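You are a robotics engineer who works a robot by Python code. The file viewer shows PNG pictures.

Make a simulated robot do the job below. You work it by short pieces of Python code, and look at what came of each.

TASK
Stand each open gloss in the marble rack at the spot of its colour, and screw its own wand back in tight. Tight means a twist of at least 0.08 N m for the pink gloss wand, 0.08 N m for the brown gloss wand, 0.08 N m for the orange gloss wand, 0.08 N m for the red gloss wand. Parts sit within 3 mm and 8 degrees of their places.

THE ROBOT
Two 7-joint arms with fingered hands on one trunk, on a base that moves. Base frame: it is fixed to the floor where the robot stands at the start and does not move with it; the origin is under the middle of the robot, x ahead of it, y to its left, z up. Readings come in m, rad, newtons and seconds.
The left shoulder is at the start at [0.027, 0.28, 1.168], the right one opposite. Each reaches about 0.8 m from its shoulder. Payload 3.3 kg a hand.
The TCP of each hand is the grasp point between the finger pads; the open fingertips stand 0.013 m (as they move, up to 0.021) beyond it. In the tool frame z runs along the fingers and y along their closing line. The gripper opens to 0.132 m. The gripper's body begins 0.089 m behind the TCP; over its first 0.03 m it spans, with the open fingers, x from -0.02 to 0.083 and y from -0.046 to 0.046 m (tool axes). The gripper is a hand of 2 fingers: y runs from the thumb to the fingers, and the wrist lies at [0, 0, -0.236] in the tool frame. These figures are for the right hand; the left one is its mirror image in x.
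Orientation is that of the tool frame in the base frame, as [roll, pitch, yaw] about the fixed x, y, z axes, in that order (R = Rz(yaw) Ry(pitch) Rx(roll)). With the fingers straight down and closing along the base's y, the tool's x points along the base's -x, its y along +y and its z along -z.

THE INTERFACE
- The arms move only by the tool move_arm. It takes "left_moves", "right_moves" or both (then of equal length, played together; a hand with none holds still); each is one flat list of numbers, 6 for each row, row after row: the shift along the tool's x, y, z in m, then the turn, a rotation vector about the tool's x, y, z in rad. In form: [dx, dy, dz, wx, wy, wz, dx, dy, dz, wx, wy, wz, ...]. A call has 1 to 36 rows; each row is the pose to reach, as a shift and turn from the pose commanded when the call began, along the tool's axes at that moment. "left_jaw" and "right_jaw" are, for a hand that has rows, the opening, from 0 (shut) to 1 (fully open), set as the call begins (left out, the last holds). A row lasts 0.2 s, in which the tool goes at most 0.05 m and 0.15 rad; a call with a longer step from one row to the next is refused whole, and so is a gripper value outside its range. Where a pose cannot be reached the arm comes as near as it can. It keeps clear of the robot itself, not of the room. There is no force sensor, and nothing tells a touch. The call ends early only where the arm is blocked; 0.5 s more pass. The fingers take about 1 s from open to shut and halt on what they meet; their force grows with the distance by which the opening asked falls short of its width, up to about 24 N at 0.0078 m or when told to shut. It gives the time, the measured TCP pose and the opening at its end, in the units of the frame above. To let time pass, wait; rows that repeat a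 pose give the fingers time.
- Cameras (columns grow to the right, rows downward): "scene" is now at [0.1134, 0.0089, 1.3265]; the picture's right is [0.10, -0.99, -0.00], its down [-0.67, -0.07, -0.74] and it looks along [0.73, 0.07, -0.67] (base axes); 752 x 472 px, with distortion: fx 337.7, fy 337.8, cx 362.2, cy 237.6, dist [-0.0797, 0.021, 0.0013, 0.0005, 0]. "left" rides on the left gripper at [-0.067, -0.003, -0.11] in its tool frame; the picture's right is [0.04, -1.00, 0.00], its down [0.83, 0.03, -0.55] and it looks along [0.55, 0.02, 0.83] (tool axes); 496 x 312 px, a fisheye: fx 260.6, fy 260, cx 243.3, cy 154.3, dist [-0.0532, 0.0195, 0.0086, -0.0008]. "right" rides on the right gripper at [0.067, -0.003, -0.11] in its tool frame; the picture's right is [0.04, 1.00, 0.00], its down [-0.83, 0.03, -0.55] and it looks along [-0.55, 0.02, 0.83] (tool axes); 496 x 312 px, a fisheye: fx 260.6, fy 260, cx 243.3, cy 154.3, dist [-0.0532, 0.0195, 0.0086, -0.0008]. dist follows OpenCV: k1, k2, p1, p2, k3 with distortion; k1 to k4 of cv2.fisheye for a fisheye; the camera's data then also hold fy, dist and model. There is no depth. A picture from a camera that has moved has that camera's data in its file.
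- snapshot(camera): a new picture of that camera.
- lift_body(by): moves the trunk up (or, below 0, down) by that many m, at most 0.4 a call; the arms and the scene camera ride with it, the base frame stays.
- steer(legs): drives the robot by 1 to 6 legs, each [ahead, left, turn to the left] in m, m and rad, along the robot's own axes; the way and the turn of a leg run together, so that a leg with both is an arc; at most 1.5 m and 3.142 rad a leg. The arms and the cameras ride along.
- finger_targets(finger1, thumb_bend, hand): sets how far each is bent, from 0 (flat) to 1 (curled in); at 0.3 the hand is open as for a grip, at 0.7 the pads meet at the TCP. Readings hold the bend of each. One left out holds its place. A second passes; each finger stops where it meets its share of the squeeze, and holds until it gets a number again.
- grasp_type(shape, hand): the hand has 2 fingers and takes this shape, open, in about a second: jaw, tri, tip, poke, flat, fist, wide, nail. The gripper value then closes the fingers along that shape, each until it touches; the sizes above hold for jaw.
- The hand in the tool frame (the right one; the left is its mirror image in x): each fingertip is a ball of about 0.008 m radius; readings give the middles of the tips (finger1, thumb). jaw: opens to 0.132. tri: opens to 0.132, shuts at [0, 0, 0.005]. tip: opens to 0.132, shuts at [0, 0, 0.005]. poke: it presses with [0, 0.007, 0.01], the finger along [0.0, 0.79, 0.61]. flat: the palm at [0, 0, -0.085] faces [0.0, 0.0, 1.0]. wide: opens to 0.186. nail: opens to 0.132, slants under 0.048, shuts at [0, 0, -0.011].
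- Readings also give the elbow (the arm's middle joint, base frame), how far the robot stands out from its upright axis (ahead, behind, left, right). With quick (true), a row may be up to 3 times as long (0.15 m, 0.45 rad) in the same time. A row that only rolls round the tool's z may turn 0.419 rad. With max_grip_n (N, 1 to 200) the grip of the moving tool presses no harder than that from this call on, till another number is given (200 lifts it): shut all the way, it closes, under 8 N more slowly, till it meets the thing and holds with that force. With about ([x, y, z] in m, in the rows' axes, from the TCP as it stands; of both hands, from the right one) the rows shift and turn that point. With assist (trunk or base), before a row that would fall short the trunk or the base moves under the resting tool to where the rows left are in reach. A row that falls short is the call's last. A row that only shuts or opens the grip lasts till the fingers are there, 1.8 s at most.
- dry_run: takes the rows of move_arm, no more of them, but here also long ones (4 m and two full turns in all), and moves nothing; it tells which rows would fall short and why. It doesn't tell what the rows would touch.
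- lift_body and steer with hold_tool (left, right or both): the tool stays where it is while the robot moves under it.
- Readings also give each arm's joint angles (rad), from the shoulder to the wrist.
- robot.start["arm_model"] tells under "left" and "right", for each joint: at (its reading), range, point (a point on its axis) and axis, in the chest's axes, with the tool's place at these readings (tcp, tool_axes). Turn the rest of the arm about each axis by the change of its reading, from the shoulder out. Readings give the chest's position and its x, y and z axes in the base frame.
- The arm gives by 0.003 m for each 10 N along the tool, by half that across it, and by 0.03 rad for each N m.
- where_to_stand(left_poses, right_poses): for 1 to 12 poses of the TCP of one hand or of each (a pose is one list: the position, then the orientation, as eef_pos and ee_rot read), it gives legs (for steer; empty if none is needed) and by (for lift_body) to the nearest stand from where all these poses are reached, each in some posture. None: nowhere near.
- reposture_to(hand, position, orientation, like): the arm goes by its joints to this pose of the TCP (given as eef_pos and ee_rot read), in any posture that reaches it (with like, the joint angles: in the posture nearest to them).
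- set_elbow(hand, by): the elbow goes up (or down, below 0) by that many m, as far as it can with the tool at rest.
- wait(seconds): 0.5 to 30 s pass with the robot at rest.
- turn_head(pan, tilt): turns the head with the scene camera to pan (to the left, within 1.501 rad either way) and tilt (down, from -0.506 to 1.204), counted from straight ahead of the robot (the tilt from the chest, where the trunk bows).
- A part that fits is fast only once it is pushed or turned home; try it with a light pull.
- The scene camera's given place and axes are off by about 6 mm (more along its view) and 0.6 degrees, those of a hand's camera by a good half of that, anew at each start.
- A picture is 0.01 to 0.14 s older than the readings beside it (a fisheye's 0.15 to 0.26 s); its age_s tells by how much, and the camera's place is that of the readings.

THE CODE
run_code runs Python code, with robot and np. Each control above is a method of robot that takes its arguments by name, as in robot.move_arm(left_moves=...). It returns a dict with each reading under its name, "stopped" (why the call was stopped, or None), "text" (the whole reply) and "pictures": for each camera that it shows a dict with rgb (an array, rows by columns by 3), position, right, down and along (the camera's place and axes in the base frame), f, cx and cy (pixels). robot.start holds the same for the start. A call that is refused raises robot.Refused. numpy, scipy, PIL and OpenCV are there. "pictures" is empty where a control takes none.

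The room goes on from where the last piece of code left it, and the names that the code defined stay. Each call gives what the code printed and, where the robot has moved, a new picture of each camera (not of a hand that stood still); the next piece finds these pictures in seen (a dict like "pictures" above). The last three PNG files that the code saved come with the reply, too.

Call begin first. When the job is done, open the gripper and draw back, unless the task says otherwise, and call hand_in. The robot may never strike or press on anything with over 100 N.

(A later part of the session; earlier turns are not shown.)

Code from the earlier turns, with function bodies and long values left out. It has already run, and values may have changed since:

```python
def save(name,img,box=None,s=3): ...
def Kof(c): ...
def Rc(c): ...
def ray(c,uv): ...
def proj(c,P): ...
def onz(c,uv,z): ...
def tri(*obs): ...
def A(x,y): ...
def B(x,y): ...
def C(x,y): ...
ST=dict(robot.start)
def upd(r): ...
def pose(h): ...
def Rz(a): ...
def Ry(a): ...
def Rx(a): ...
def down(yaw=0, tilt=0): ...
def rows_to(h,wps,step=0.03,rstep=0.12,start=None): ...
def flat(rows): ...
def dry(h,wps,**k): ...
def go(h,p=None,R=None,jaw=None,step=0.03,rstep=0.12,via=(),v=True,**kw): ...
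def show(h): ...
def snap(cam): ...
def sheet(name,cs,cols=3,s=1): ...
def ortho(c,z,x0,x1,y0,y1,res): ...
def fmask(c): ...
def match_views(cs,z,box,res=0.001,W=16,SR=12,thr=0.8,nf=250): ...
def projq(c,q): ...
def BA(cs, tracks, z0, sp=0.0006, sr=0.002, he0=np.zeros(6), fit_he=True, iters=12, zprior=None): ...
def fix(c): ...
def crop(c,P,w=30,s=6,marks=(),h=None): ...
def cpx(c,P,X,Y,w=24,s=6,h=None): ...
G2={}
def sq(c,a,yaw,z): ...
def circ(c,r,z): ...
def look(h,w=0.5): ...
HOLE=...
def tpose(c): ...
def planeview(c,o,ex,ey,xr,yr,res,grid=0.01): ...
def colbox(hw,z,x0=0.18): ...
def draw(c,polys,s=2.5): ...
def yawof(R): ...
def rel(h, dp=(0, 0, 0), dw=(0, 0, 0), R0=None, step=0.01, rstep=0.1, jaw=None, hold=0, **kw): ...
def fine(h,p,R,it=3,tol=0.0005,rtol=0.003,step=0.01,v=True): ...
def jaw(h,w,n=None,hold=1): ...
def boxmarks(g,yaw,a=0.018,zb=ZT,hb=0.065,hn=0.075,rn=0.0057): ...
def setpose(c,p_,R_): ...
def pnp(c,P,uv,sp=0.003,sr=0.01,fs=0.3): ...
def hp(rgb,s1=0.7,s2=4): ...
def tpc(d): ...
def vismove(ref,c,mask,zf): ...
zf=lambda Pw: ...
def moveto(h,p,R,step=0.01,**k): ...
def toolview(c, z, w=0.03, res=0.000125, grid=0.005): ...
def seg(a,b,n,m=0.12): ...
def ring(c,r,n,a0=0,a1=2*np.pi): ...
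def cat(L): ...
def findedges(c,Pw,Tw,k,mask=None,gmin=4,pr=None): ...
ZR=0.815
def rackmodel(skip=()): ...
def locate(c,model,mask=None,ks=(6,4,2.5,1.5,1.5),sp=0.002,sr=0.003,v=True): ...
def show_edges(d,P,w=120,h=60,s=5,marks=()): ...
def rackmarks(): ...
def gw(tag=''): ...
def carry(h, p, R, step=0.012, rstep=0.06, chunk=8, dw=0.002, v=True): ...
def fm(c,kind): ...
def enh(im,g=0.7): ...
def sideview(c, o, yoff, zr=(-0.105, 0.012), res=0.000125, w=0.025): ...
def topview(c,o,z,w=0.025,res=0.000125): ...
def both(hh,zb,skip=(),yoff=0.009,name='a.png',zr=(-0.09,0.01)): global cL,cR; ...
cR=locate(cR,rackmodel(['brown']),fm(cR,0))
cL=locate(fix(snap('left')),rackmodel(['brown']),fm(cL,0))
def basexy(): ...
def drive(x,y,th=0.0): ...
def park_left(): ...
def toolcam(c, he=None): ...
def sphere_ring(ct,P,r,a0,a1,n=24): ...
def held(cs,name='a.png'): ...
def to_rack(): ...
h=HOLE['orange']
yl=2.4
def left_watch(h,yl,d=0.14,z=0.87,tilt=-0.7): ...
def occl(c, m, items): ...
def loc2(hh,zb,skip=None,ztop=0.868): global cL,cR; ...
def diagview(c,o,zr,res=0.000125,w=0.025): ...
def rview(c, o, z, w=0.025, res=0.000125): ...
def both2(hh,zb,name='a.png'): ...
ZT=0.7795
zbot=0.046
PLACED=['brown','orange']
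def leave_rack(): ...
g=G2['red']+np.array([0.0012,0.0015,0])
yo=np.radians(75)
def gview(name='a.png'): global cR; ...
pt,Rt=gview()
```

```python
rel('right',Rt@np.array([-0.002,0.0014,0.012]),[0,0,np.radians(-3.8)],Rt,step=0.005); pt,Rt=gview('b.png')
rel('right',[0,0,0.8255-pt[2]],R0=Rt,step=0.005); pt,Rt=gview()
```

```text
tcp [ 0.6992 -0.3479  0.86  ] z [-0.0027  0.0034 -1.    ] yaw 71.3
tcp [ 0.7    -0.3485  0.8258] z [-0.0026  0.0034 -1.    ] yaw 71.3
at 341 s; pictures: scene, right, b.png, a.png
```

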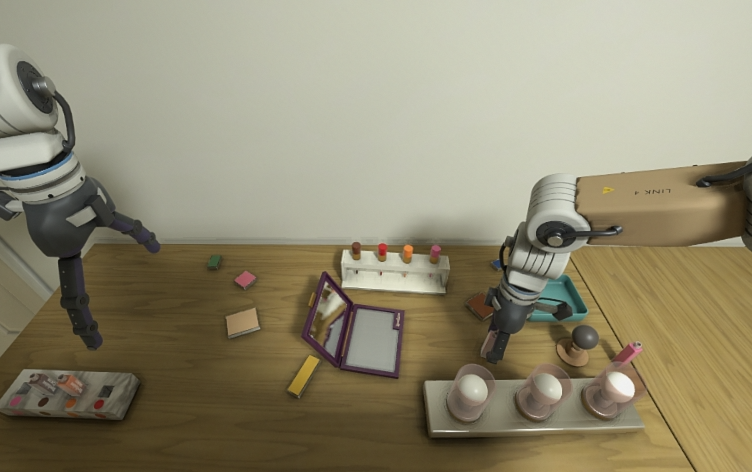

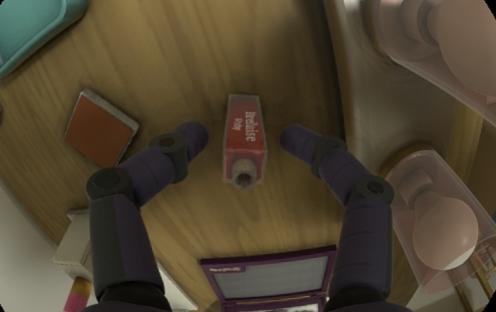

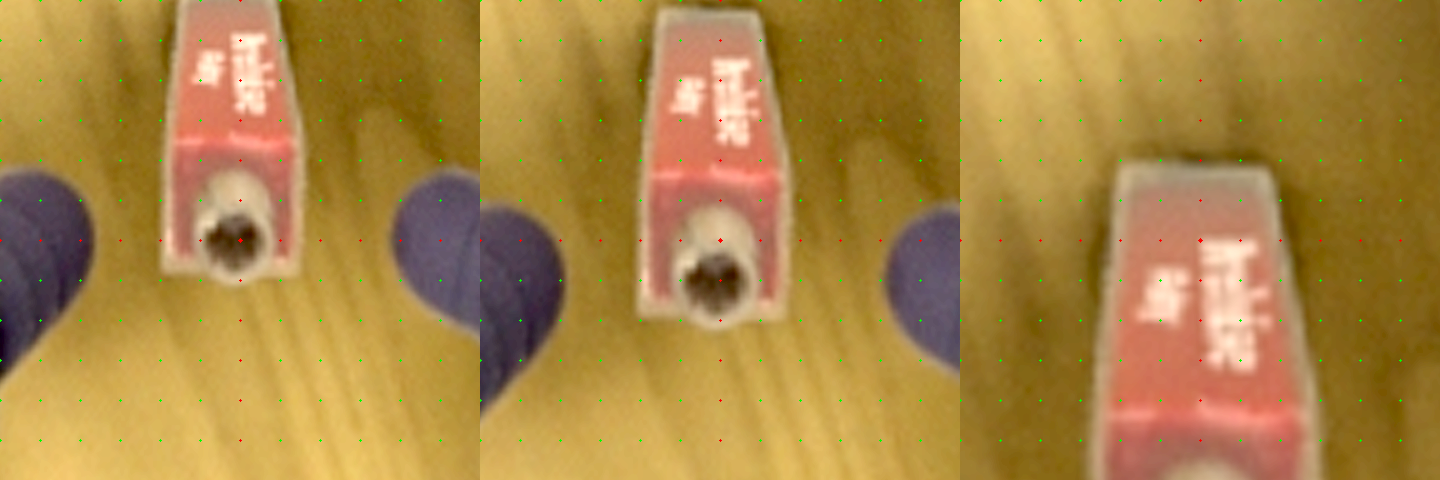

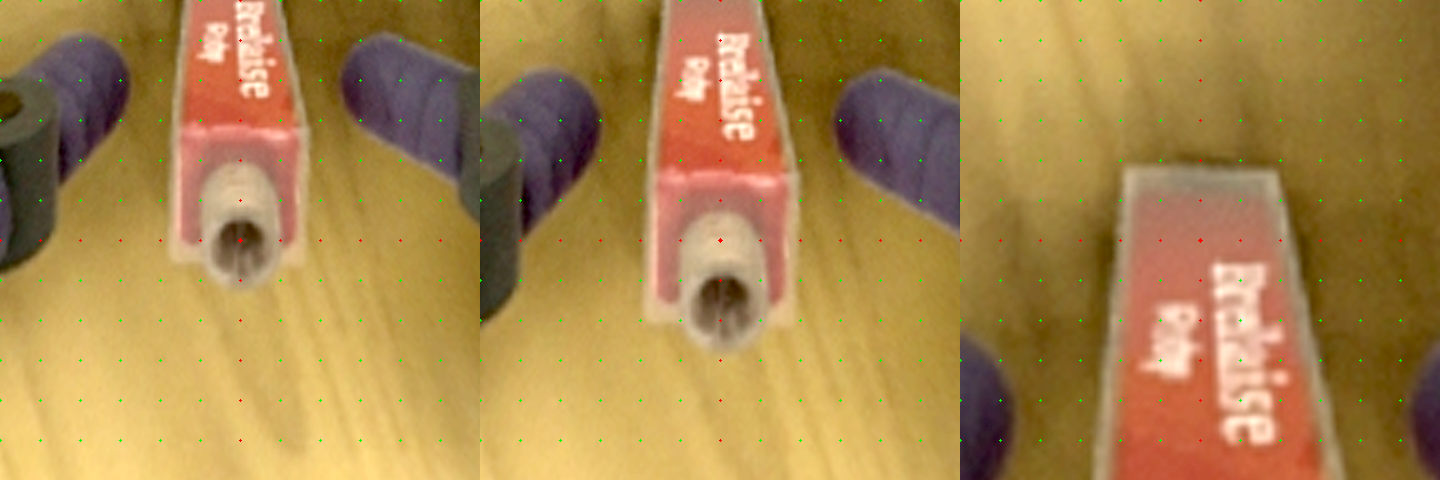

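```python
def pick():
    global zbot
    jaw('right',0.024); jaw('right',0,6); E=[fix(look('right'))]; pt,Rt=tpc(E[0]); zbot=pt[2]-ZT; print('bottom at tool z',zbot)
    rel('right',[0,0,0.008],step=0.004); gw('lift')
    for k in range(2):
        rel('right',[0,0,0.02],step=0.01); rel('right',[0,0,-0.02],step=0.01); gw('dn')
    E.append(fix(look('right'))); return E
def held(cs,name='a.png'): sheet(name,[enh(toolview(c,z)[:480,:480]) for c in cs for z in (zbot-0.0735,zbot-0.0645,zbot)],3)
rel('right',Rt@np.array([-0.0007,0,0]),[0,0,-0.008],R0=Rt)
held(pick())
```

```text
width 0.0247 [[0.0006, 0.0187, 0.0045], [0.0003, -0.0195, 0.0045]]
width 0.0156 [[0.0003, 0.0149, 0.0044], [0.0001, -0.0165, 0.004]]
bottom at tool z 0.04649503807294331
lift 344.1 0.0151 [[0.0003, 0.0149, 0.0044], [-0.0001, -0.0165, 0.0046]] [0.66, 0.65]
dn 345.8 0.015 [[0.0003, 0.0149, 0.0044], [-0.0001, -0.0165, 0.0046]] [0.66, 0.65]
dn 347.2 0.015 [[0.0003, 0.0149, 0.0044], [-0.0001, -0.0165, 0.0046]] [0.66, 0.65]
at 348 s; pictures: scene, right, a.png
```

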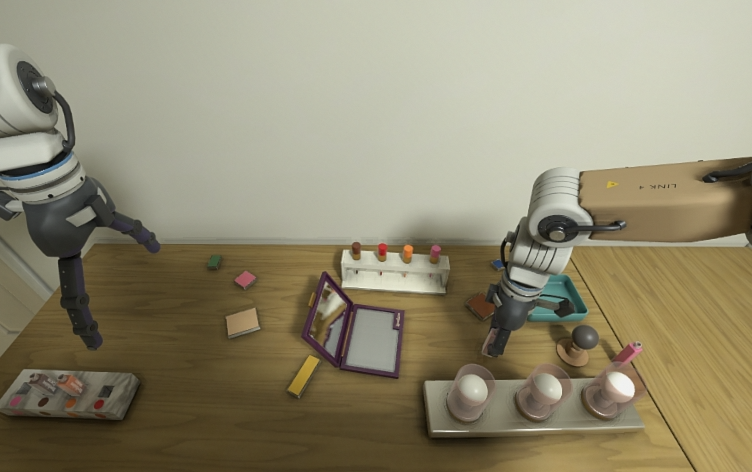

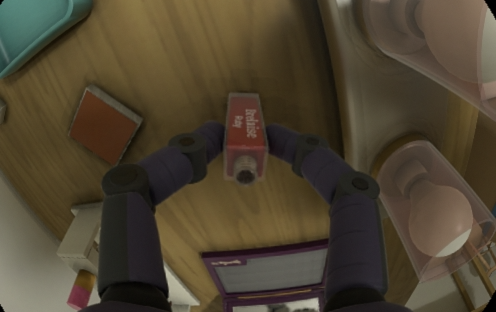

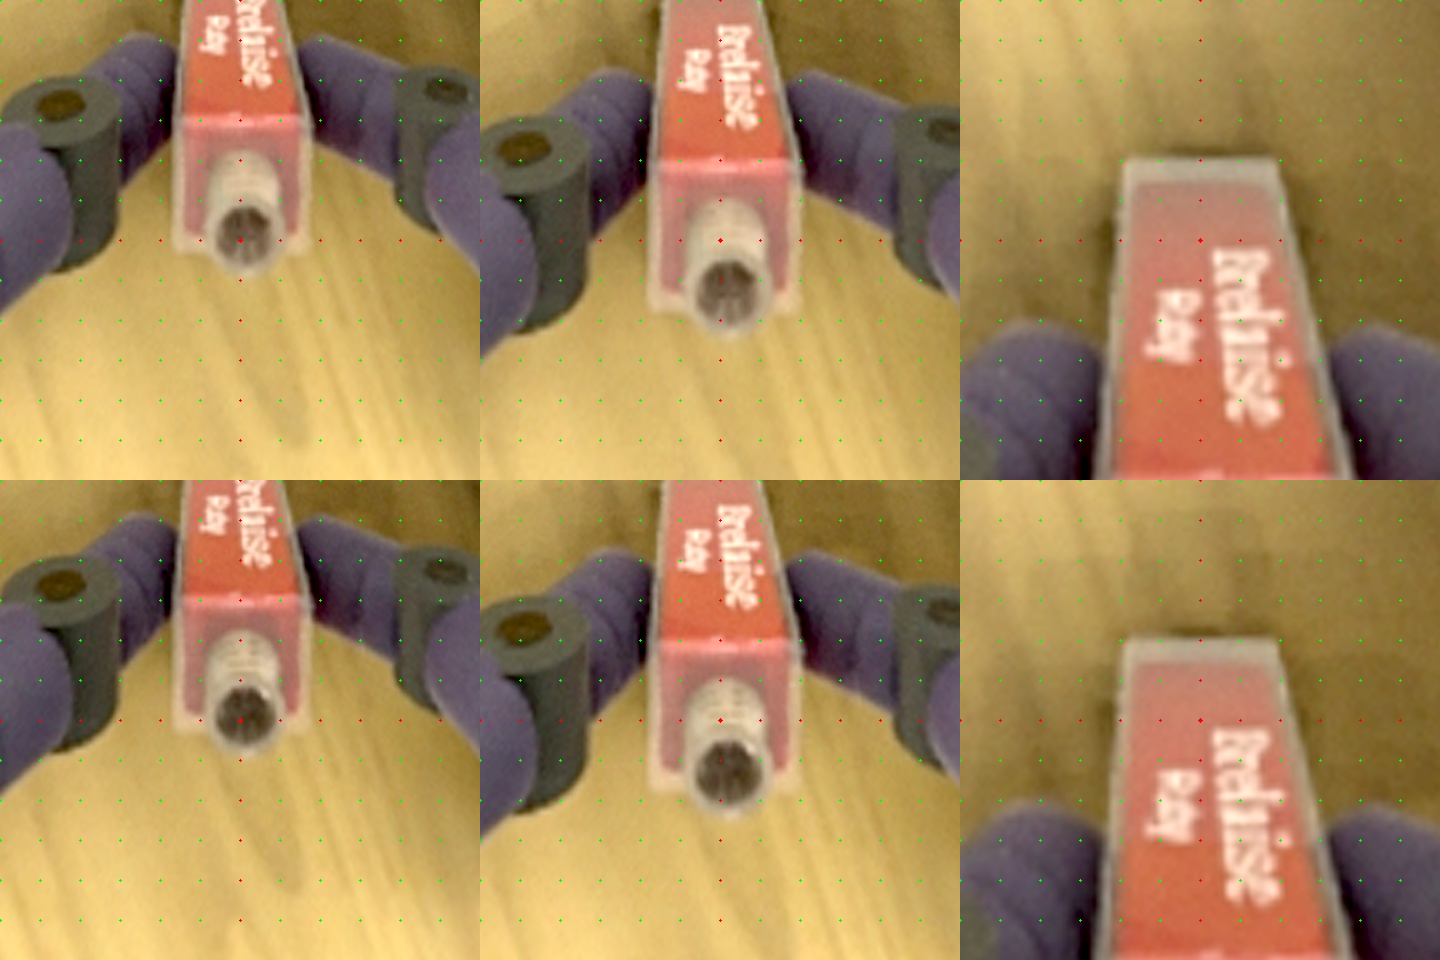

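```python
def to_rack(by):
    p_,R_=pose('right'); carry('right',[p_[0],p_[1],0.985],R_); 
    b=basexy(); carry('right',[b[0]+0.47,b[1]-0.2,0.99],down(np.pi/2)); gw()
    w0=ST['right_gripper_width']
    drive(0.125,0.15); assert abs(ST['right_gripper_width']-w0)<0.002
    drive(0.125,by); return [fix(look('right'))]
E=to_rack(0.55); held(E,'b.png')
h=HOLE['red']
carry('right',[h[0],h[1]+0.001,0.94],down(np.pi/2))
left_watch(h,yl)
moveto('right',[h[0],h[1]+0.002,ZR+zbot+0.015],down(np.pi/2),step=0.008)
pt,Rt=both2(h,ZR+0.015)
```

```text
right p [ 0.7013 -0.3477  0.9865] z [ 0.0001  0.0021 -1.    ] yaw 1.233 w 0.0146 q [2.039, 0.436, -2.025, 1.644, -1.283, 0.384, -0.051] t 351.3
right p [ 0.7454 -0.3215  0.9921] z [ 0.0076  0.001  -1.    ] yaw 1.569 w 0.0146 q [2.033, 0.248, -2.119, 1.347, -1.237, 0.504, -0.494] t 353.0
 353.0 0.0146 [[0.0005, 0.0159, 0.0047], [0.0003, -0.0152, 0.0036]] [0.65, 0.65]
base [0.1259, 0.1509, -0.007] [0.526, 0.308, 0.513, 0.402] w 0.0137
base [0.1219, 0.5503, -0.001] [0.526, 0.308, 0.515, 0.401] w 0.0137
right p [0.5987 0.328  0.9387] z [ 0.0036  0.001  -1.    ] yaw 1.575 w 0.0137 q [1.92, 0.267, -2.162, 1.304, -1.162, 0.431, -0.538] t 361.2
left p [0.4963 0.4224 0.8719] z [ 0.4727 -0.4355 -0.7661] yaw 2.399 w 0.1319 q [1.546, -0.272, -2.002, 1.593, -0.789, -0.667, 0.986] t 366.1
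locate: n 112 med 0.26 corr [ 0.2252 -0.2669 -2.3957 -0.8235  0.4027 -1.8151]
locate: n 206 med 0.28 corr [-0.2806  0.3755 -1.0416 -1.0886 -1.2293 -2.3076]
left picture right = [-0.6809 -0.7324  0.    ] | tcp-hole [-0.1216  3.059  60.2432] foot [-0.0506  3.2237 13.7485] yaw 90.3 0.0135
at 370 s; pictures: scene, right, left, b.png, a.png
```

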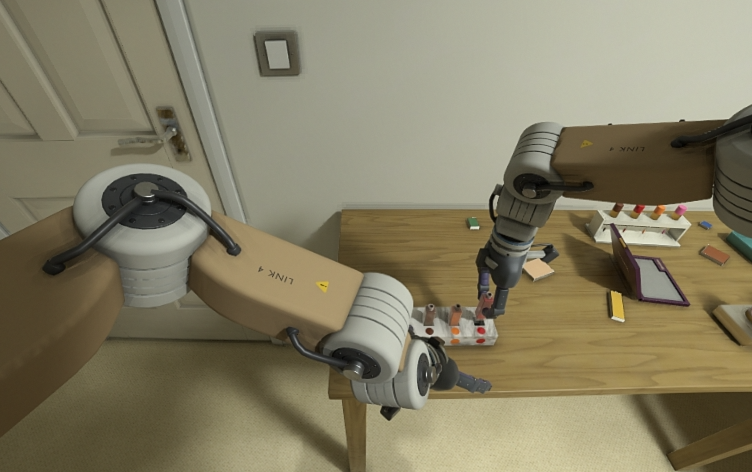

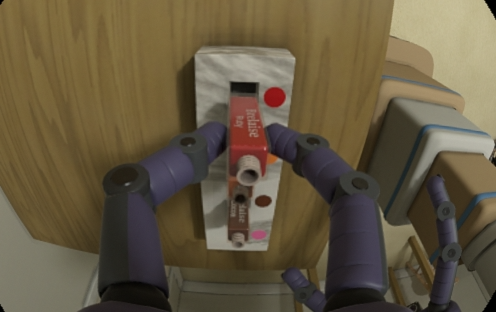

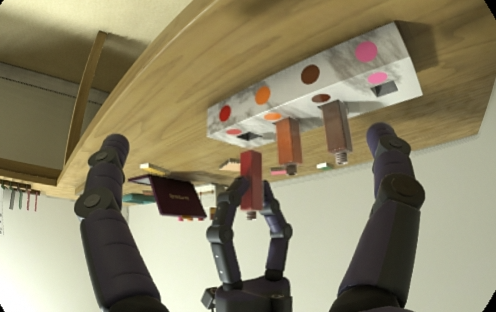

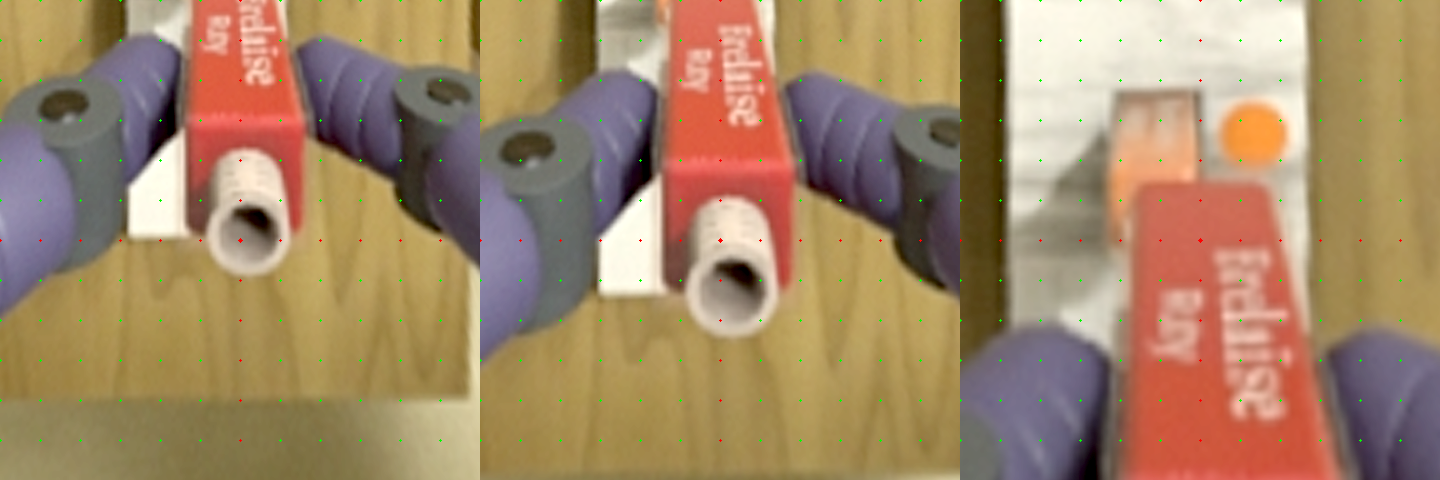

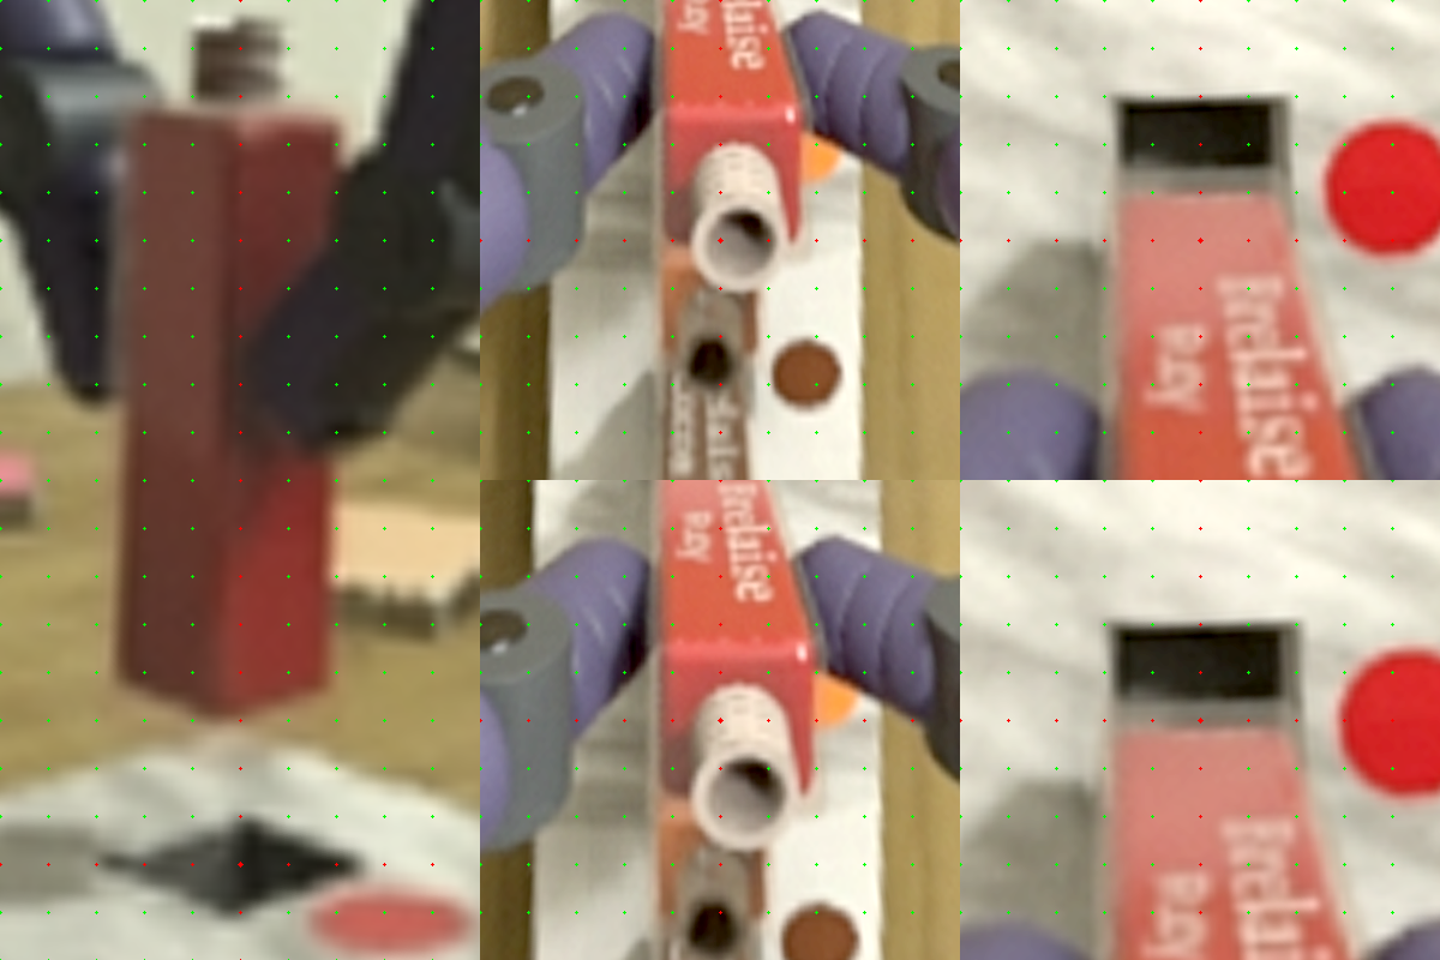

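```python
rel('right',[0.001,-0.0021,-0.010],[0,0.027,0],Rt,step=0.003)
pt,Rt=both2(h,ZR+0.004)
```

```text
locate: n 103 med 0.26 corr [-0.0184  0.2188 -1.0217 -3.0881  0.7535 -2.1917]
locate: n 188 med 0.31 corr [-0.4574  0.3845 -0.9631 -0.8067 -1.3711 -1.9905]
left picture right = [-0.6806 -0.7327  0.    ] | tcp-hole [ 1.539   0.4198 50.2985] foot [0.3488 0.7004 3.8195] yaw 90.3 0.0135
at 372 s; pictures: scene, right, a.png
```

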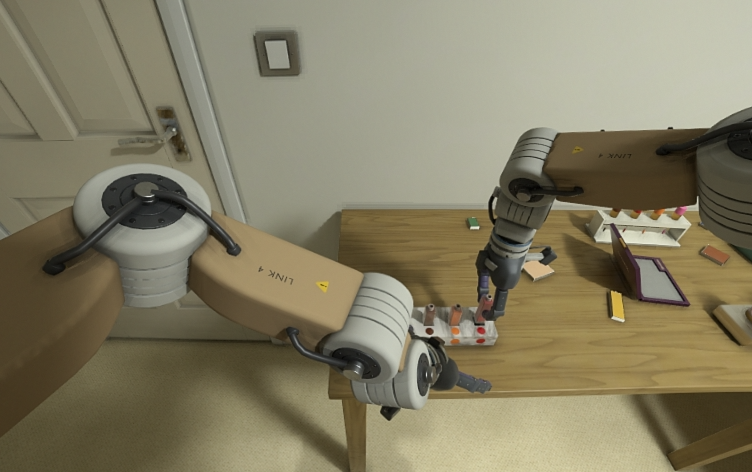

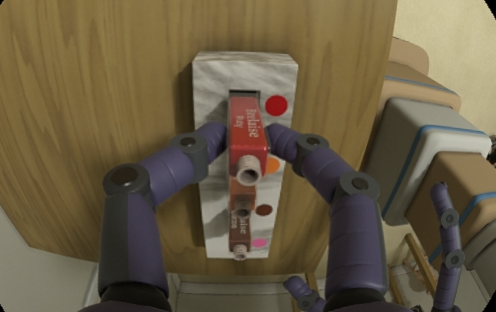

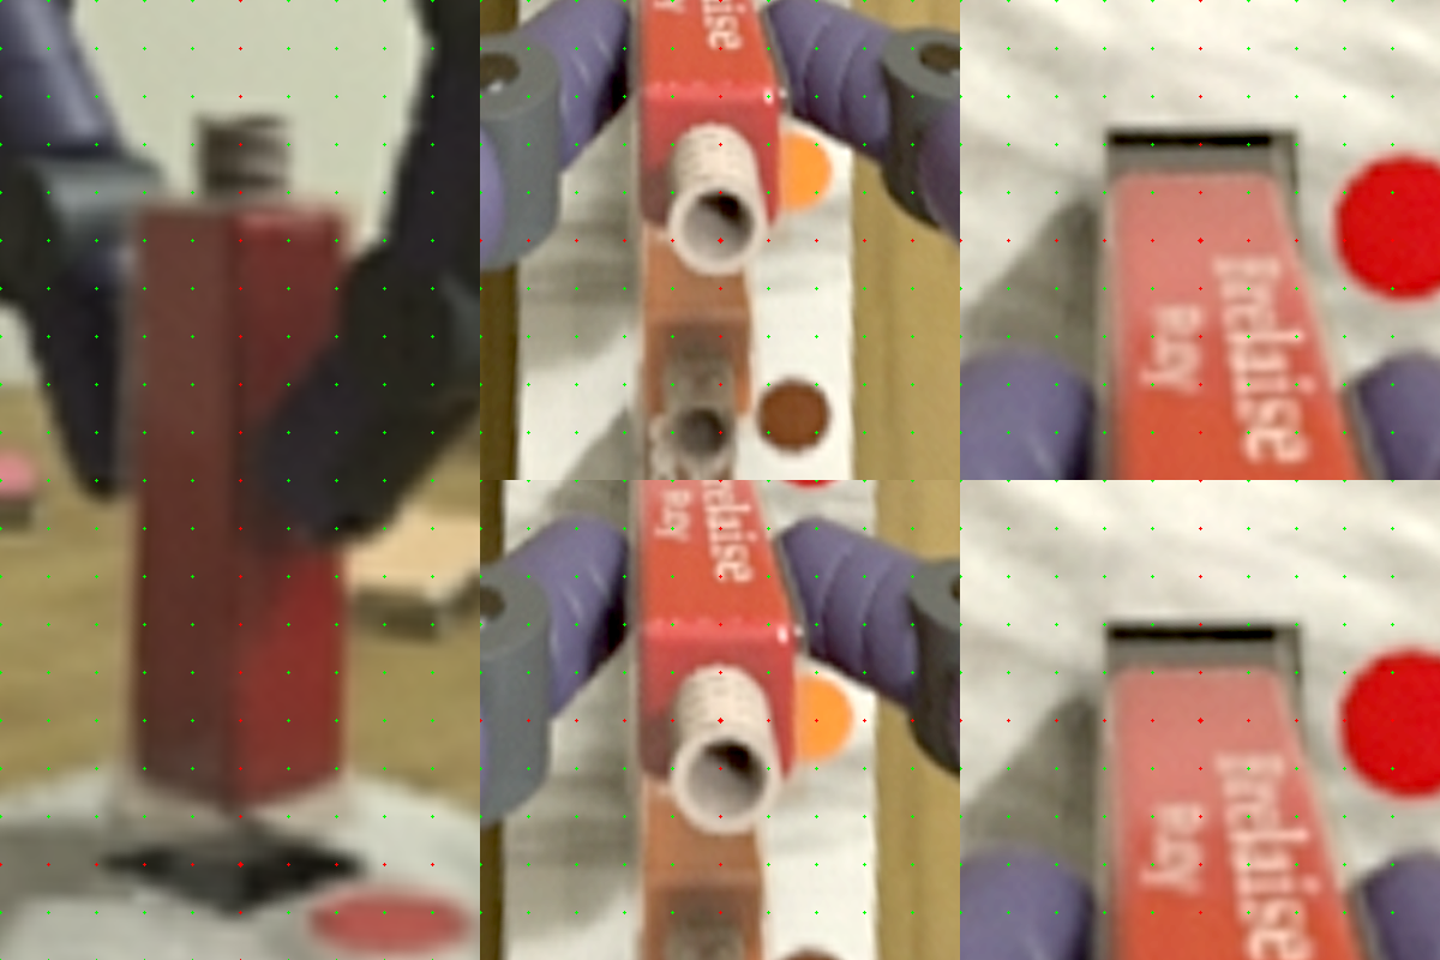

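```python
rel('right',[-0.0006,0.0003,-0.001],[0,0,0.005],Rt,step=0.002)
rel('right',[0,0,-0.008],[0,0,0],Rt,step=0.002)
pt,Rt=both2(h,ZR-0.005)
```

```text
locate: n 104 med 0.26 corr [ 0.977   0.0878  0.0678 -0.8171  0.1616 -1.5427]
locate: n 173 med 0.33 corr [-0.2106  0.3096 -0.9382 -0.3946 -1.0103 -2.4451]
left picture right = [-0.6809 -0.7324  0.    ] | tcp-hole [ 0.9955  1.7495 40.6041] foot [-0.2288  1.9706 -5.8743] yaw 90.2 0.0135
at 374 s; pictures: scene, right, a.png
```

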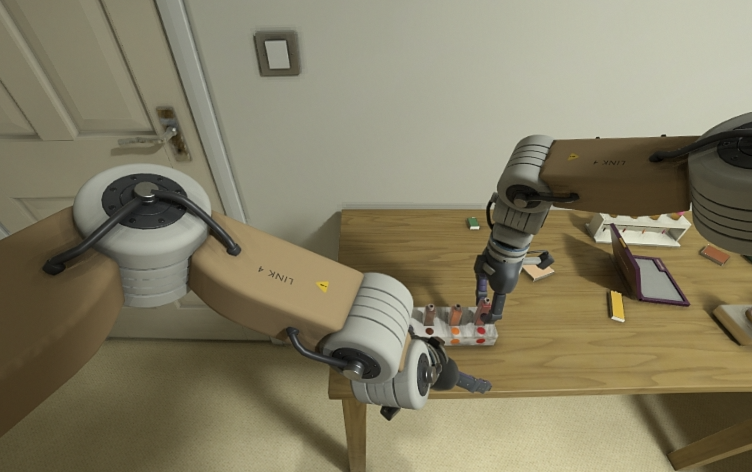

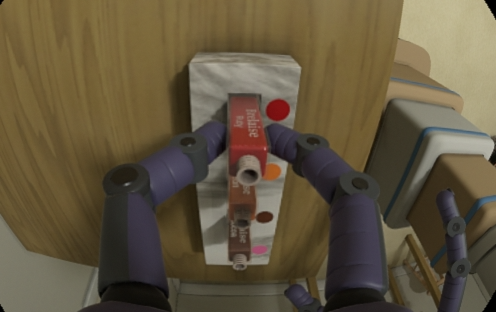

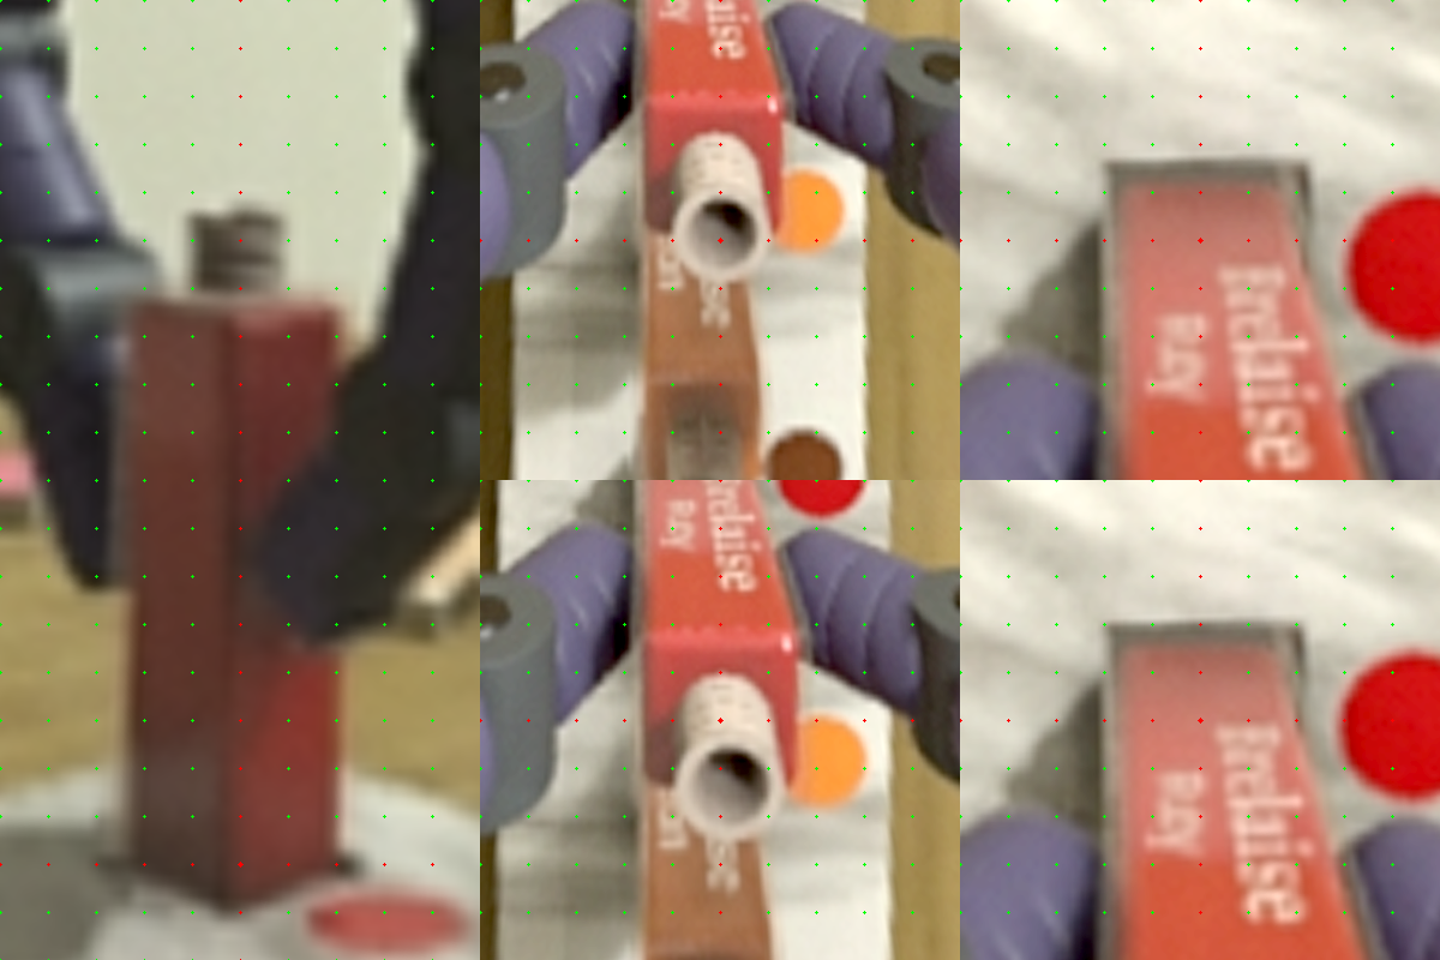

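```python
rel('right',[0,-0.0006,-0.017],[0,0,0],Rt,step=0.003)
jaw('right',0.034); rel('right',[0,0,0.09],step=0.015); PLACED=['brown','orange','red']
loc2(h,None)
save('a.png',np.hstack([diagview(cL,HOLE[n],(-0.07,0.0101))[0][:640,:400] for n in PLACED]),None,1.2)
```

```text
width 0.0328 [[-0.0005, 0.0252, 0.0049], [0.0007, -0.0252, 0.0047]]
locate: n 133 med 0.26 corr [ 1.1143 -1.0272 -0.5341 -2.8122  0.0475 -1.7955]
locate: n 174 med 0.36 corr [-0.1521  0.3407 -0.9288 -0.293  -1.0307 -2.7224]
at 379 s; pictures: scene, right, a.png
```

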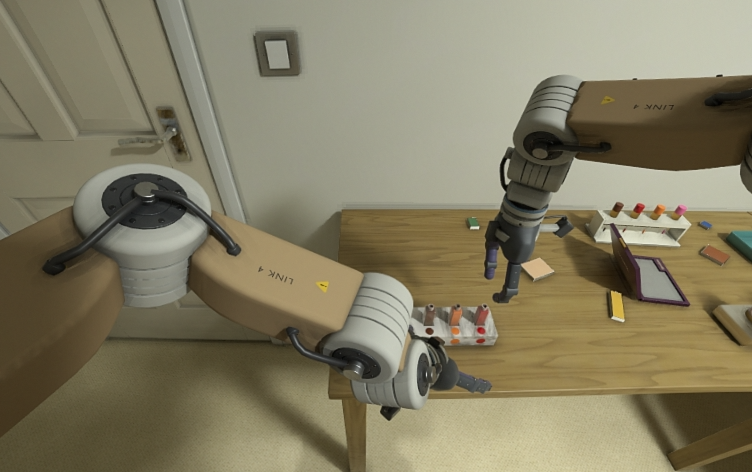

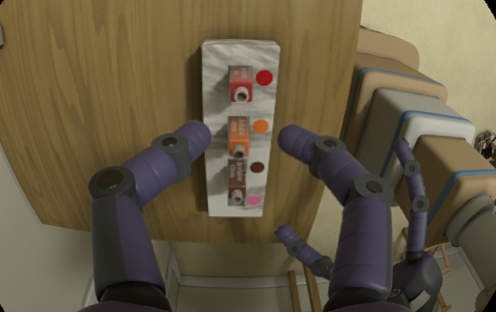

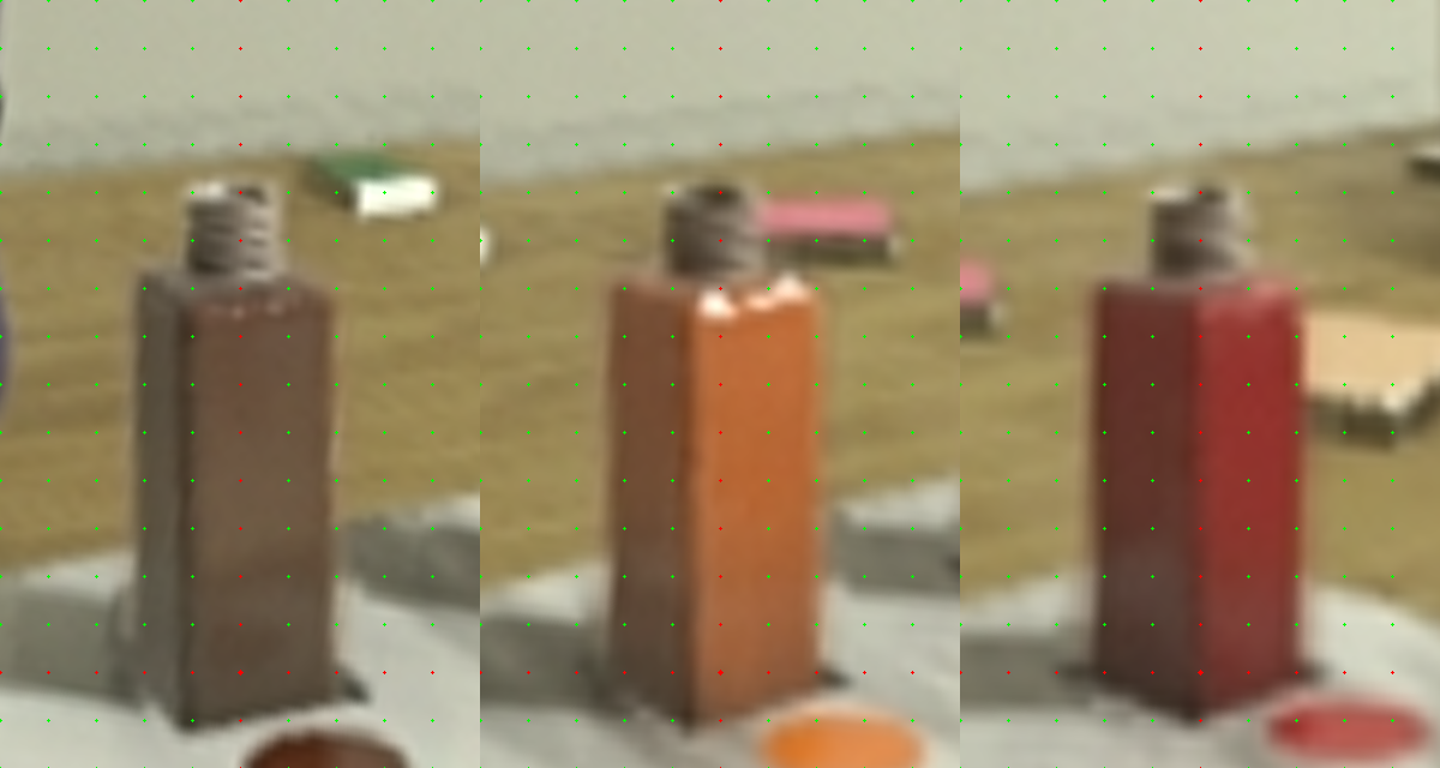

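```python
leave_rack()
drive(0.125,0.05); drive(0.265,-0.235)
g=G2['pink']
print(dry('right',[([g[0],g[1],0.98],down(np.radians(15))),([g[0],g[1],0.825],down(np.radians(15)))]))
go('right',[g[0]+0.02,g[1]+0.03,0.98],down(np.radians(15)),jaw=0.036/0.132); k1=fix(look('right'))
go('right',[g[0],g[1],0.95],down(np.radians(60))); k2=fix(look('right'))
sheet('a.png',[ortho(c,z,0.57,0.77,-0.68,-0.44,0.0004)[0][:500,:600] for z in (0.845,0.89) for c in (k1,k2)],2)
```

```text
base [0.133, 0.0479, 0.01] [0.516, 0.308, 0.509, 0.421] w 0.0328
base [0.2609, -0.236, -0.005] [0.517, 0.308, 0.512, 0.418] w 0.0328
every row is in reach
right fingertips at the last pose, as now bent (base frame): [[0.67, -0.581, 0.821], [0.683, -0.629, 0.821]]
right p [ 0.6962 -0.5757  0.9801] z [-0.0027 -0.0014 -1.    ] yaw 0.269 w 0.0346 q [2.061, 0.621, -2.147, 1.525, -1.302, 0.391, 0.578] t 393.5
right p [ 0.6746 -0.6049  0.9507] z [ 0.0034  0.0027 -1.    ] yaw 1.046 w 0.0346 q [2.061, 0.738, -2.231, 1.648, -1.21, 0.312, -0.195] t 395.8
at 396 s; pictures: scene, right, left, a.png
```

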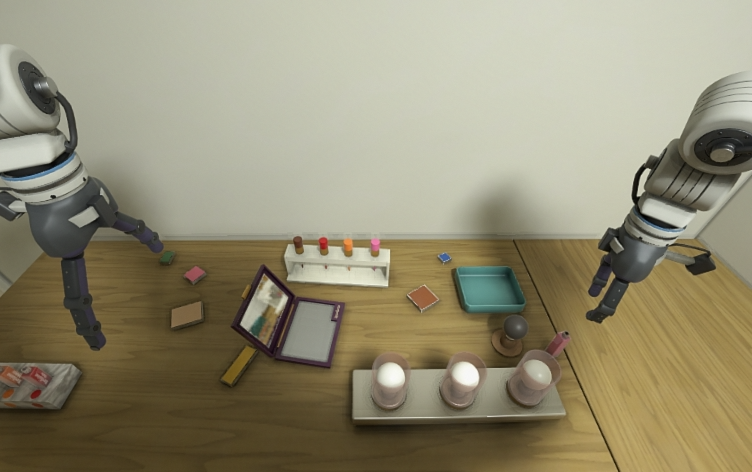

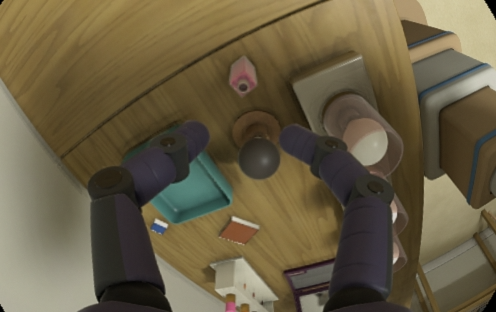

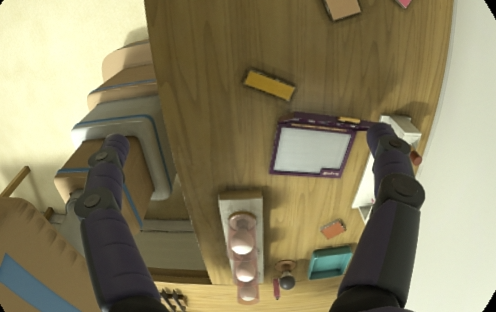

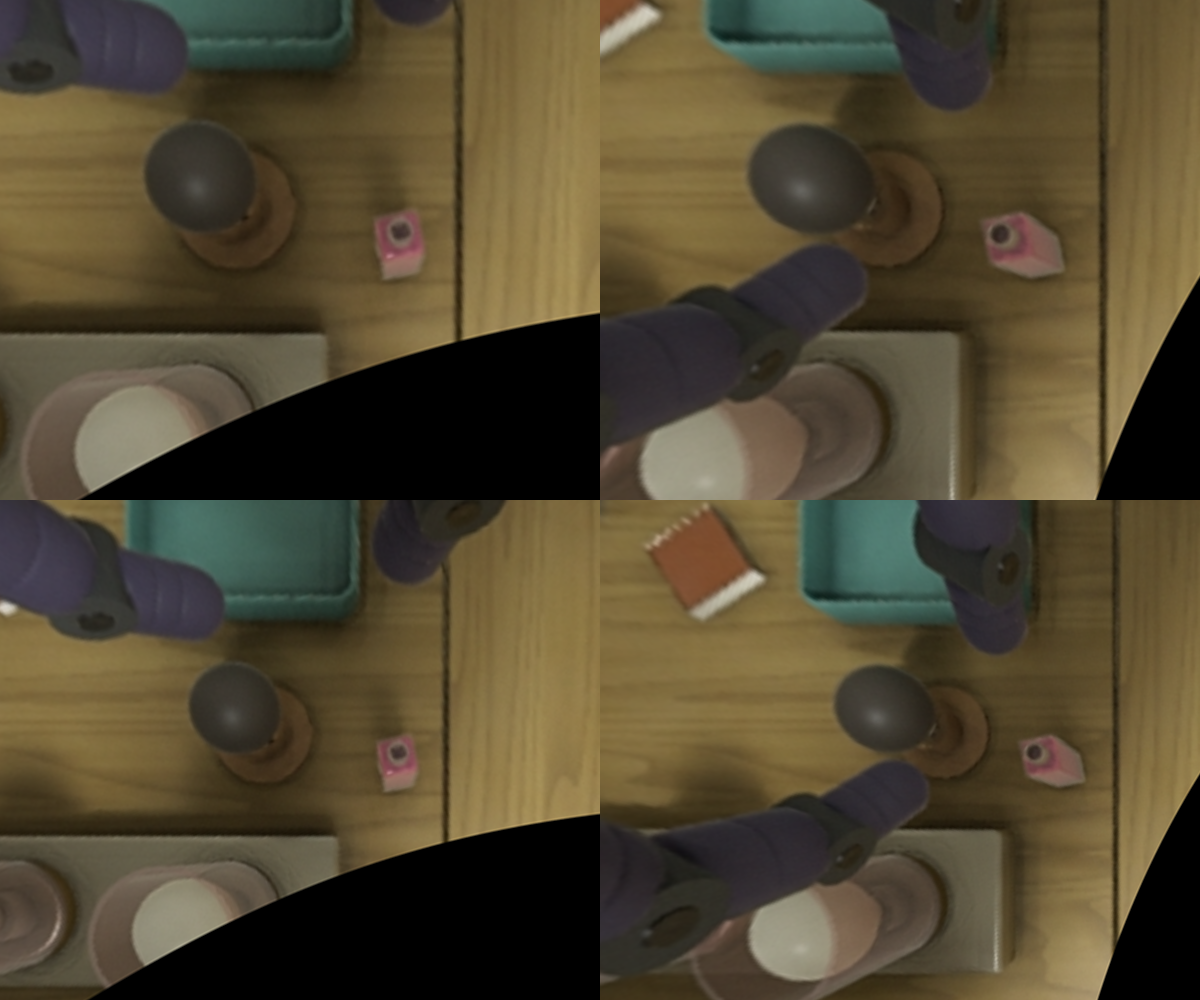

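```python
g=np.array([0.6762,-0.602,0.853]); yo=np.radians(101)
go('right',[g[0],g[1],0.93],down(yo))
moveto('right',[g[0],g[1],0.872],down(yo)); pt,Rt=gview()
```

```text
right p [ 0.6758 -0.602   0.9304] z [ 0.0012  0.0023 -1.    ] yaw 1.762 w 0.0346 q [1.988, 0.733, -2.204, 1.625, -1.192, 0.271, -0.913] t 397.9
tcp [ 0.6774 -0.6009  0.8718] z [-0.0015  0.0013 -1.    ] yaw 101.3
at 401 s; pictures: scene, right, a.png
```

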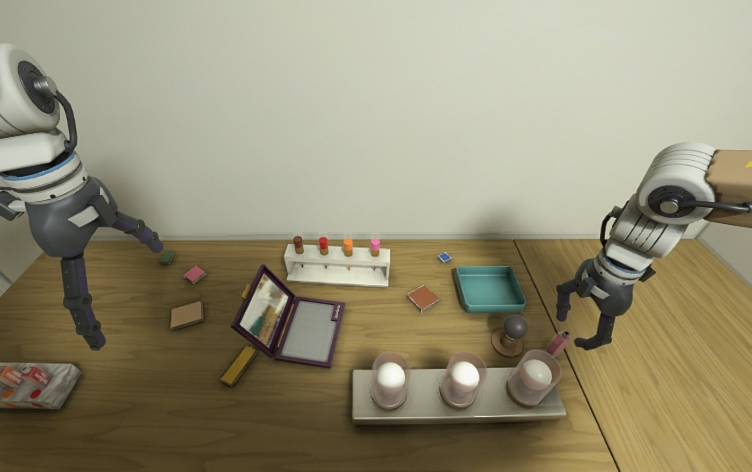

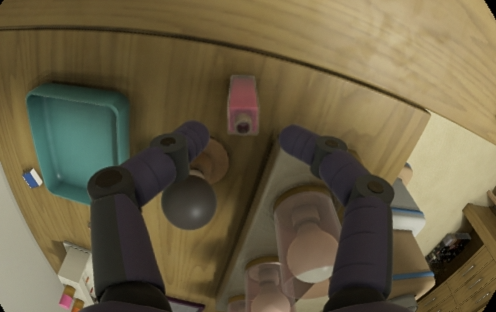

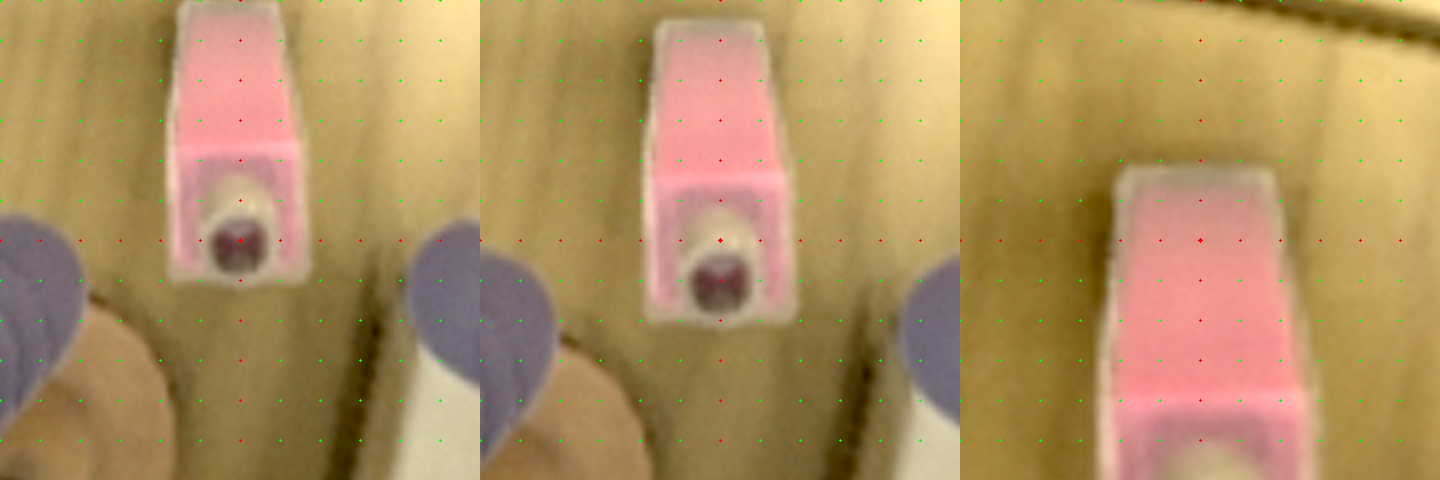

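```python
rel('right',Rt@np.array([-0.0008,-0.0002,0])+[0,0,0.8255-pt[2]],[0,0,0.005],R0=Rt,step=0.005); pt,Rt=gview()
```

```text
tcp [ 0.6749 -0.6025  0.8252] z [-0.0018  0.0015 -1.    ] yaw 101.3
at 403 s; pictures: scene, right, a.png
```

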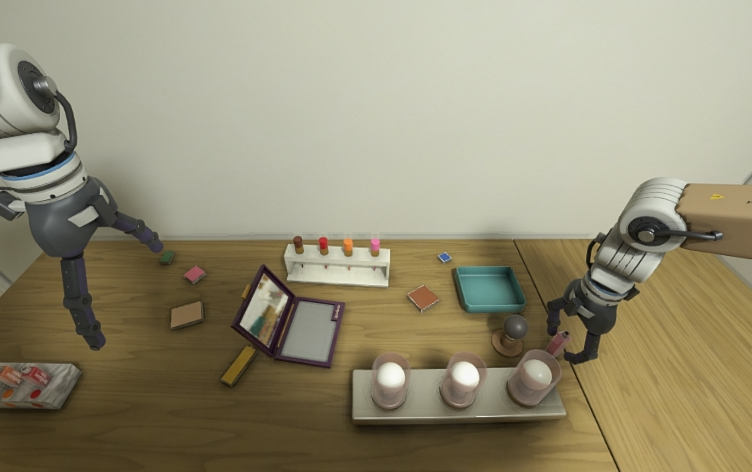

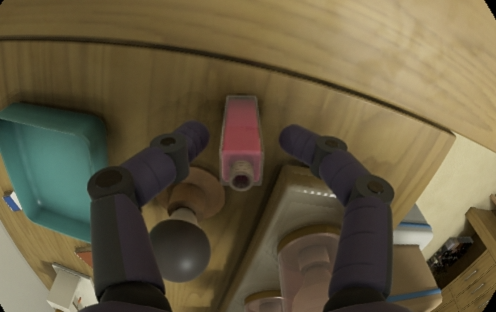

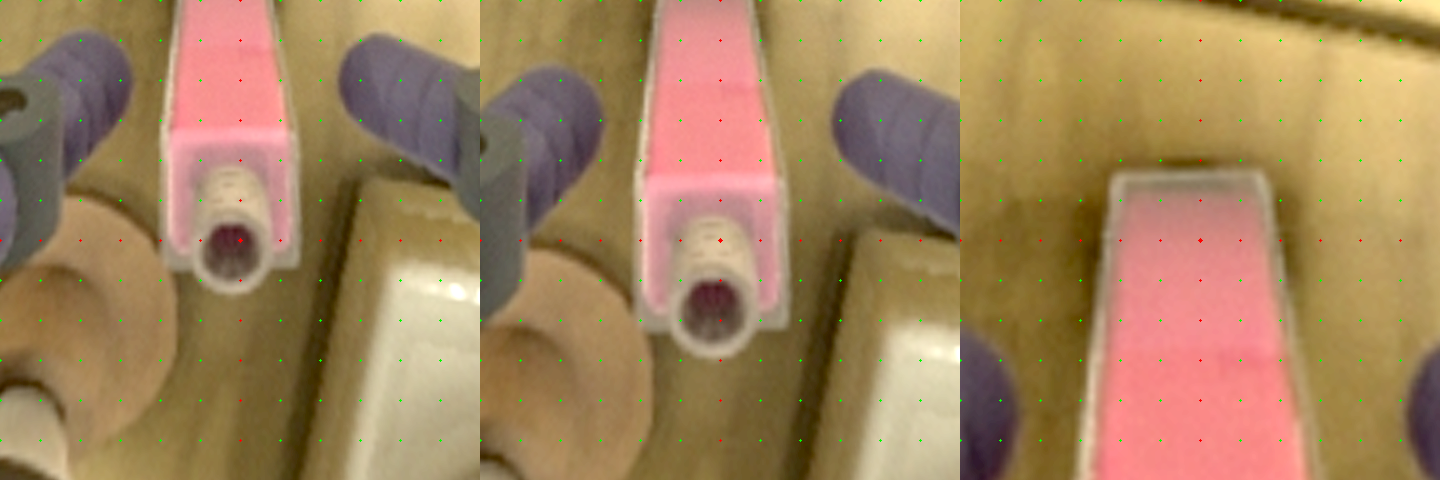

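```python
rel('right',Rt@np.array([-0.0013,-0.0012,0]),[0,0,0.005],R0=Rt); pt,Rt=gview('b.png')
held(pick())
```

```text
tcp [ 0.6774 -0.5993  0.8246] z [-0.002  -0.0034 -1.    ] yaw 101.6
width 0.0242 [[0.0, 0.0197, 0.0055], [-0.0001, -0.0209, 0.0041]]
width 0.0161 [[-0.0004, 0.0167, 0.0053], [-0.0007, -0.0159, 0.0042]]
bottom at tool z 0.04501699225557776
lift 407.6 0.0147 [[-0.0004, 0.0167, 0.0053], [0.0001, -0.0147, 0.005]] [0.65, 0.66]
dn 409.3 0.0146 [[-0.0004, 0.0167, 0.0053], [0.0001, -0.0147, 0.005]] [0.65, 0.66]
dn 411.1 0.0146 [[-0.0004, 0.0167, 0.0053], [0.0001, -0.0147, 0.005]] [0.65, 0.66]
at 412 s; pictures: scene, right, b.png, a.png
```

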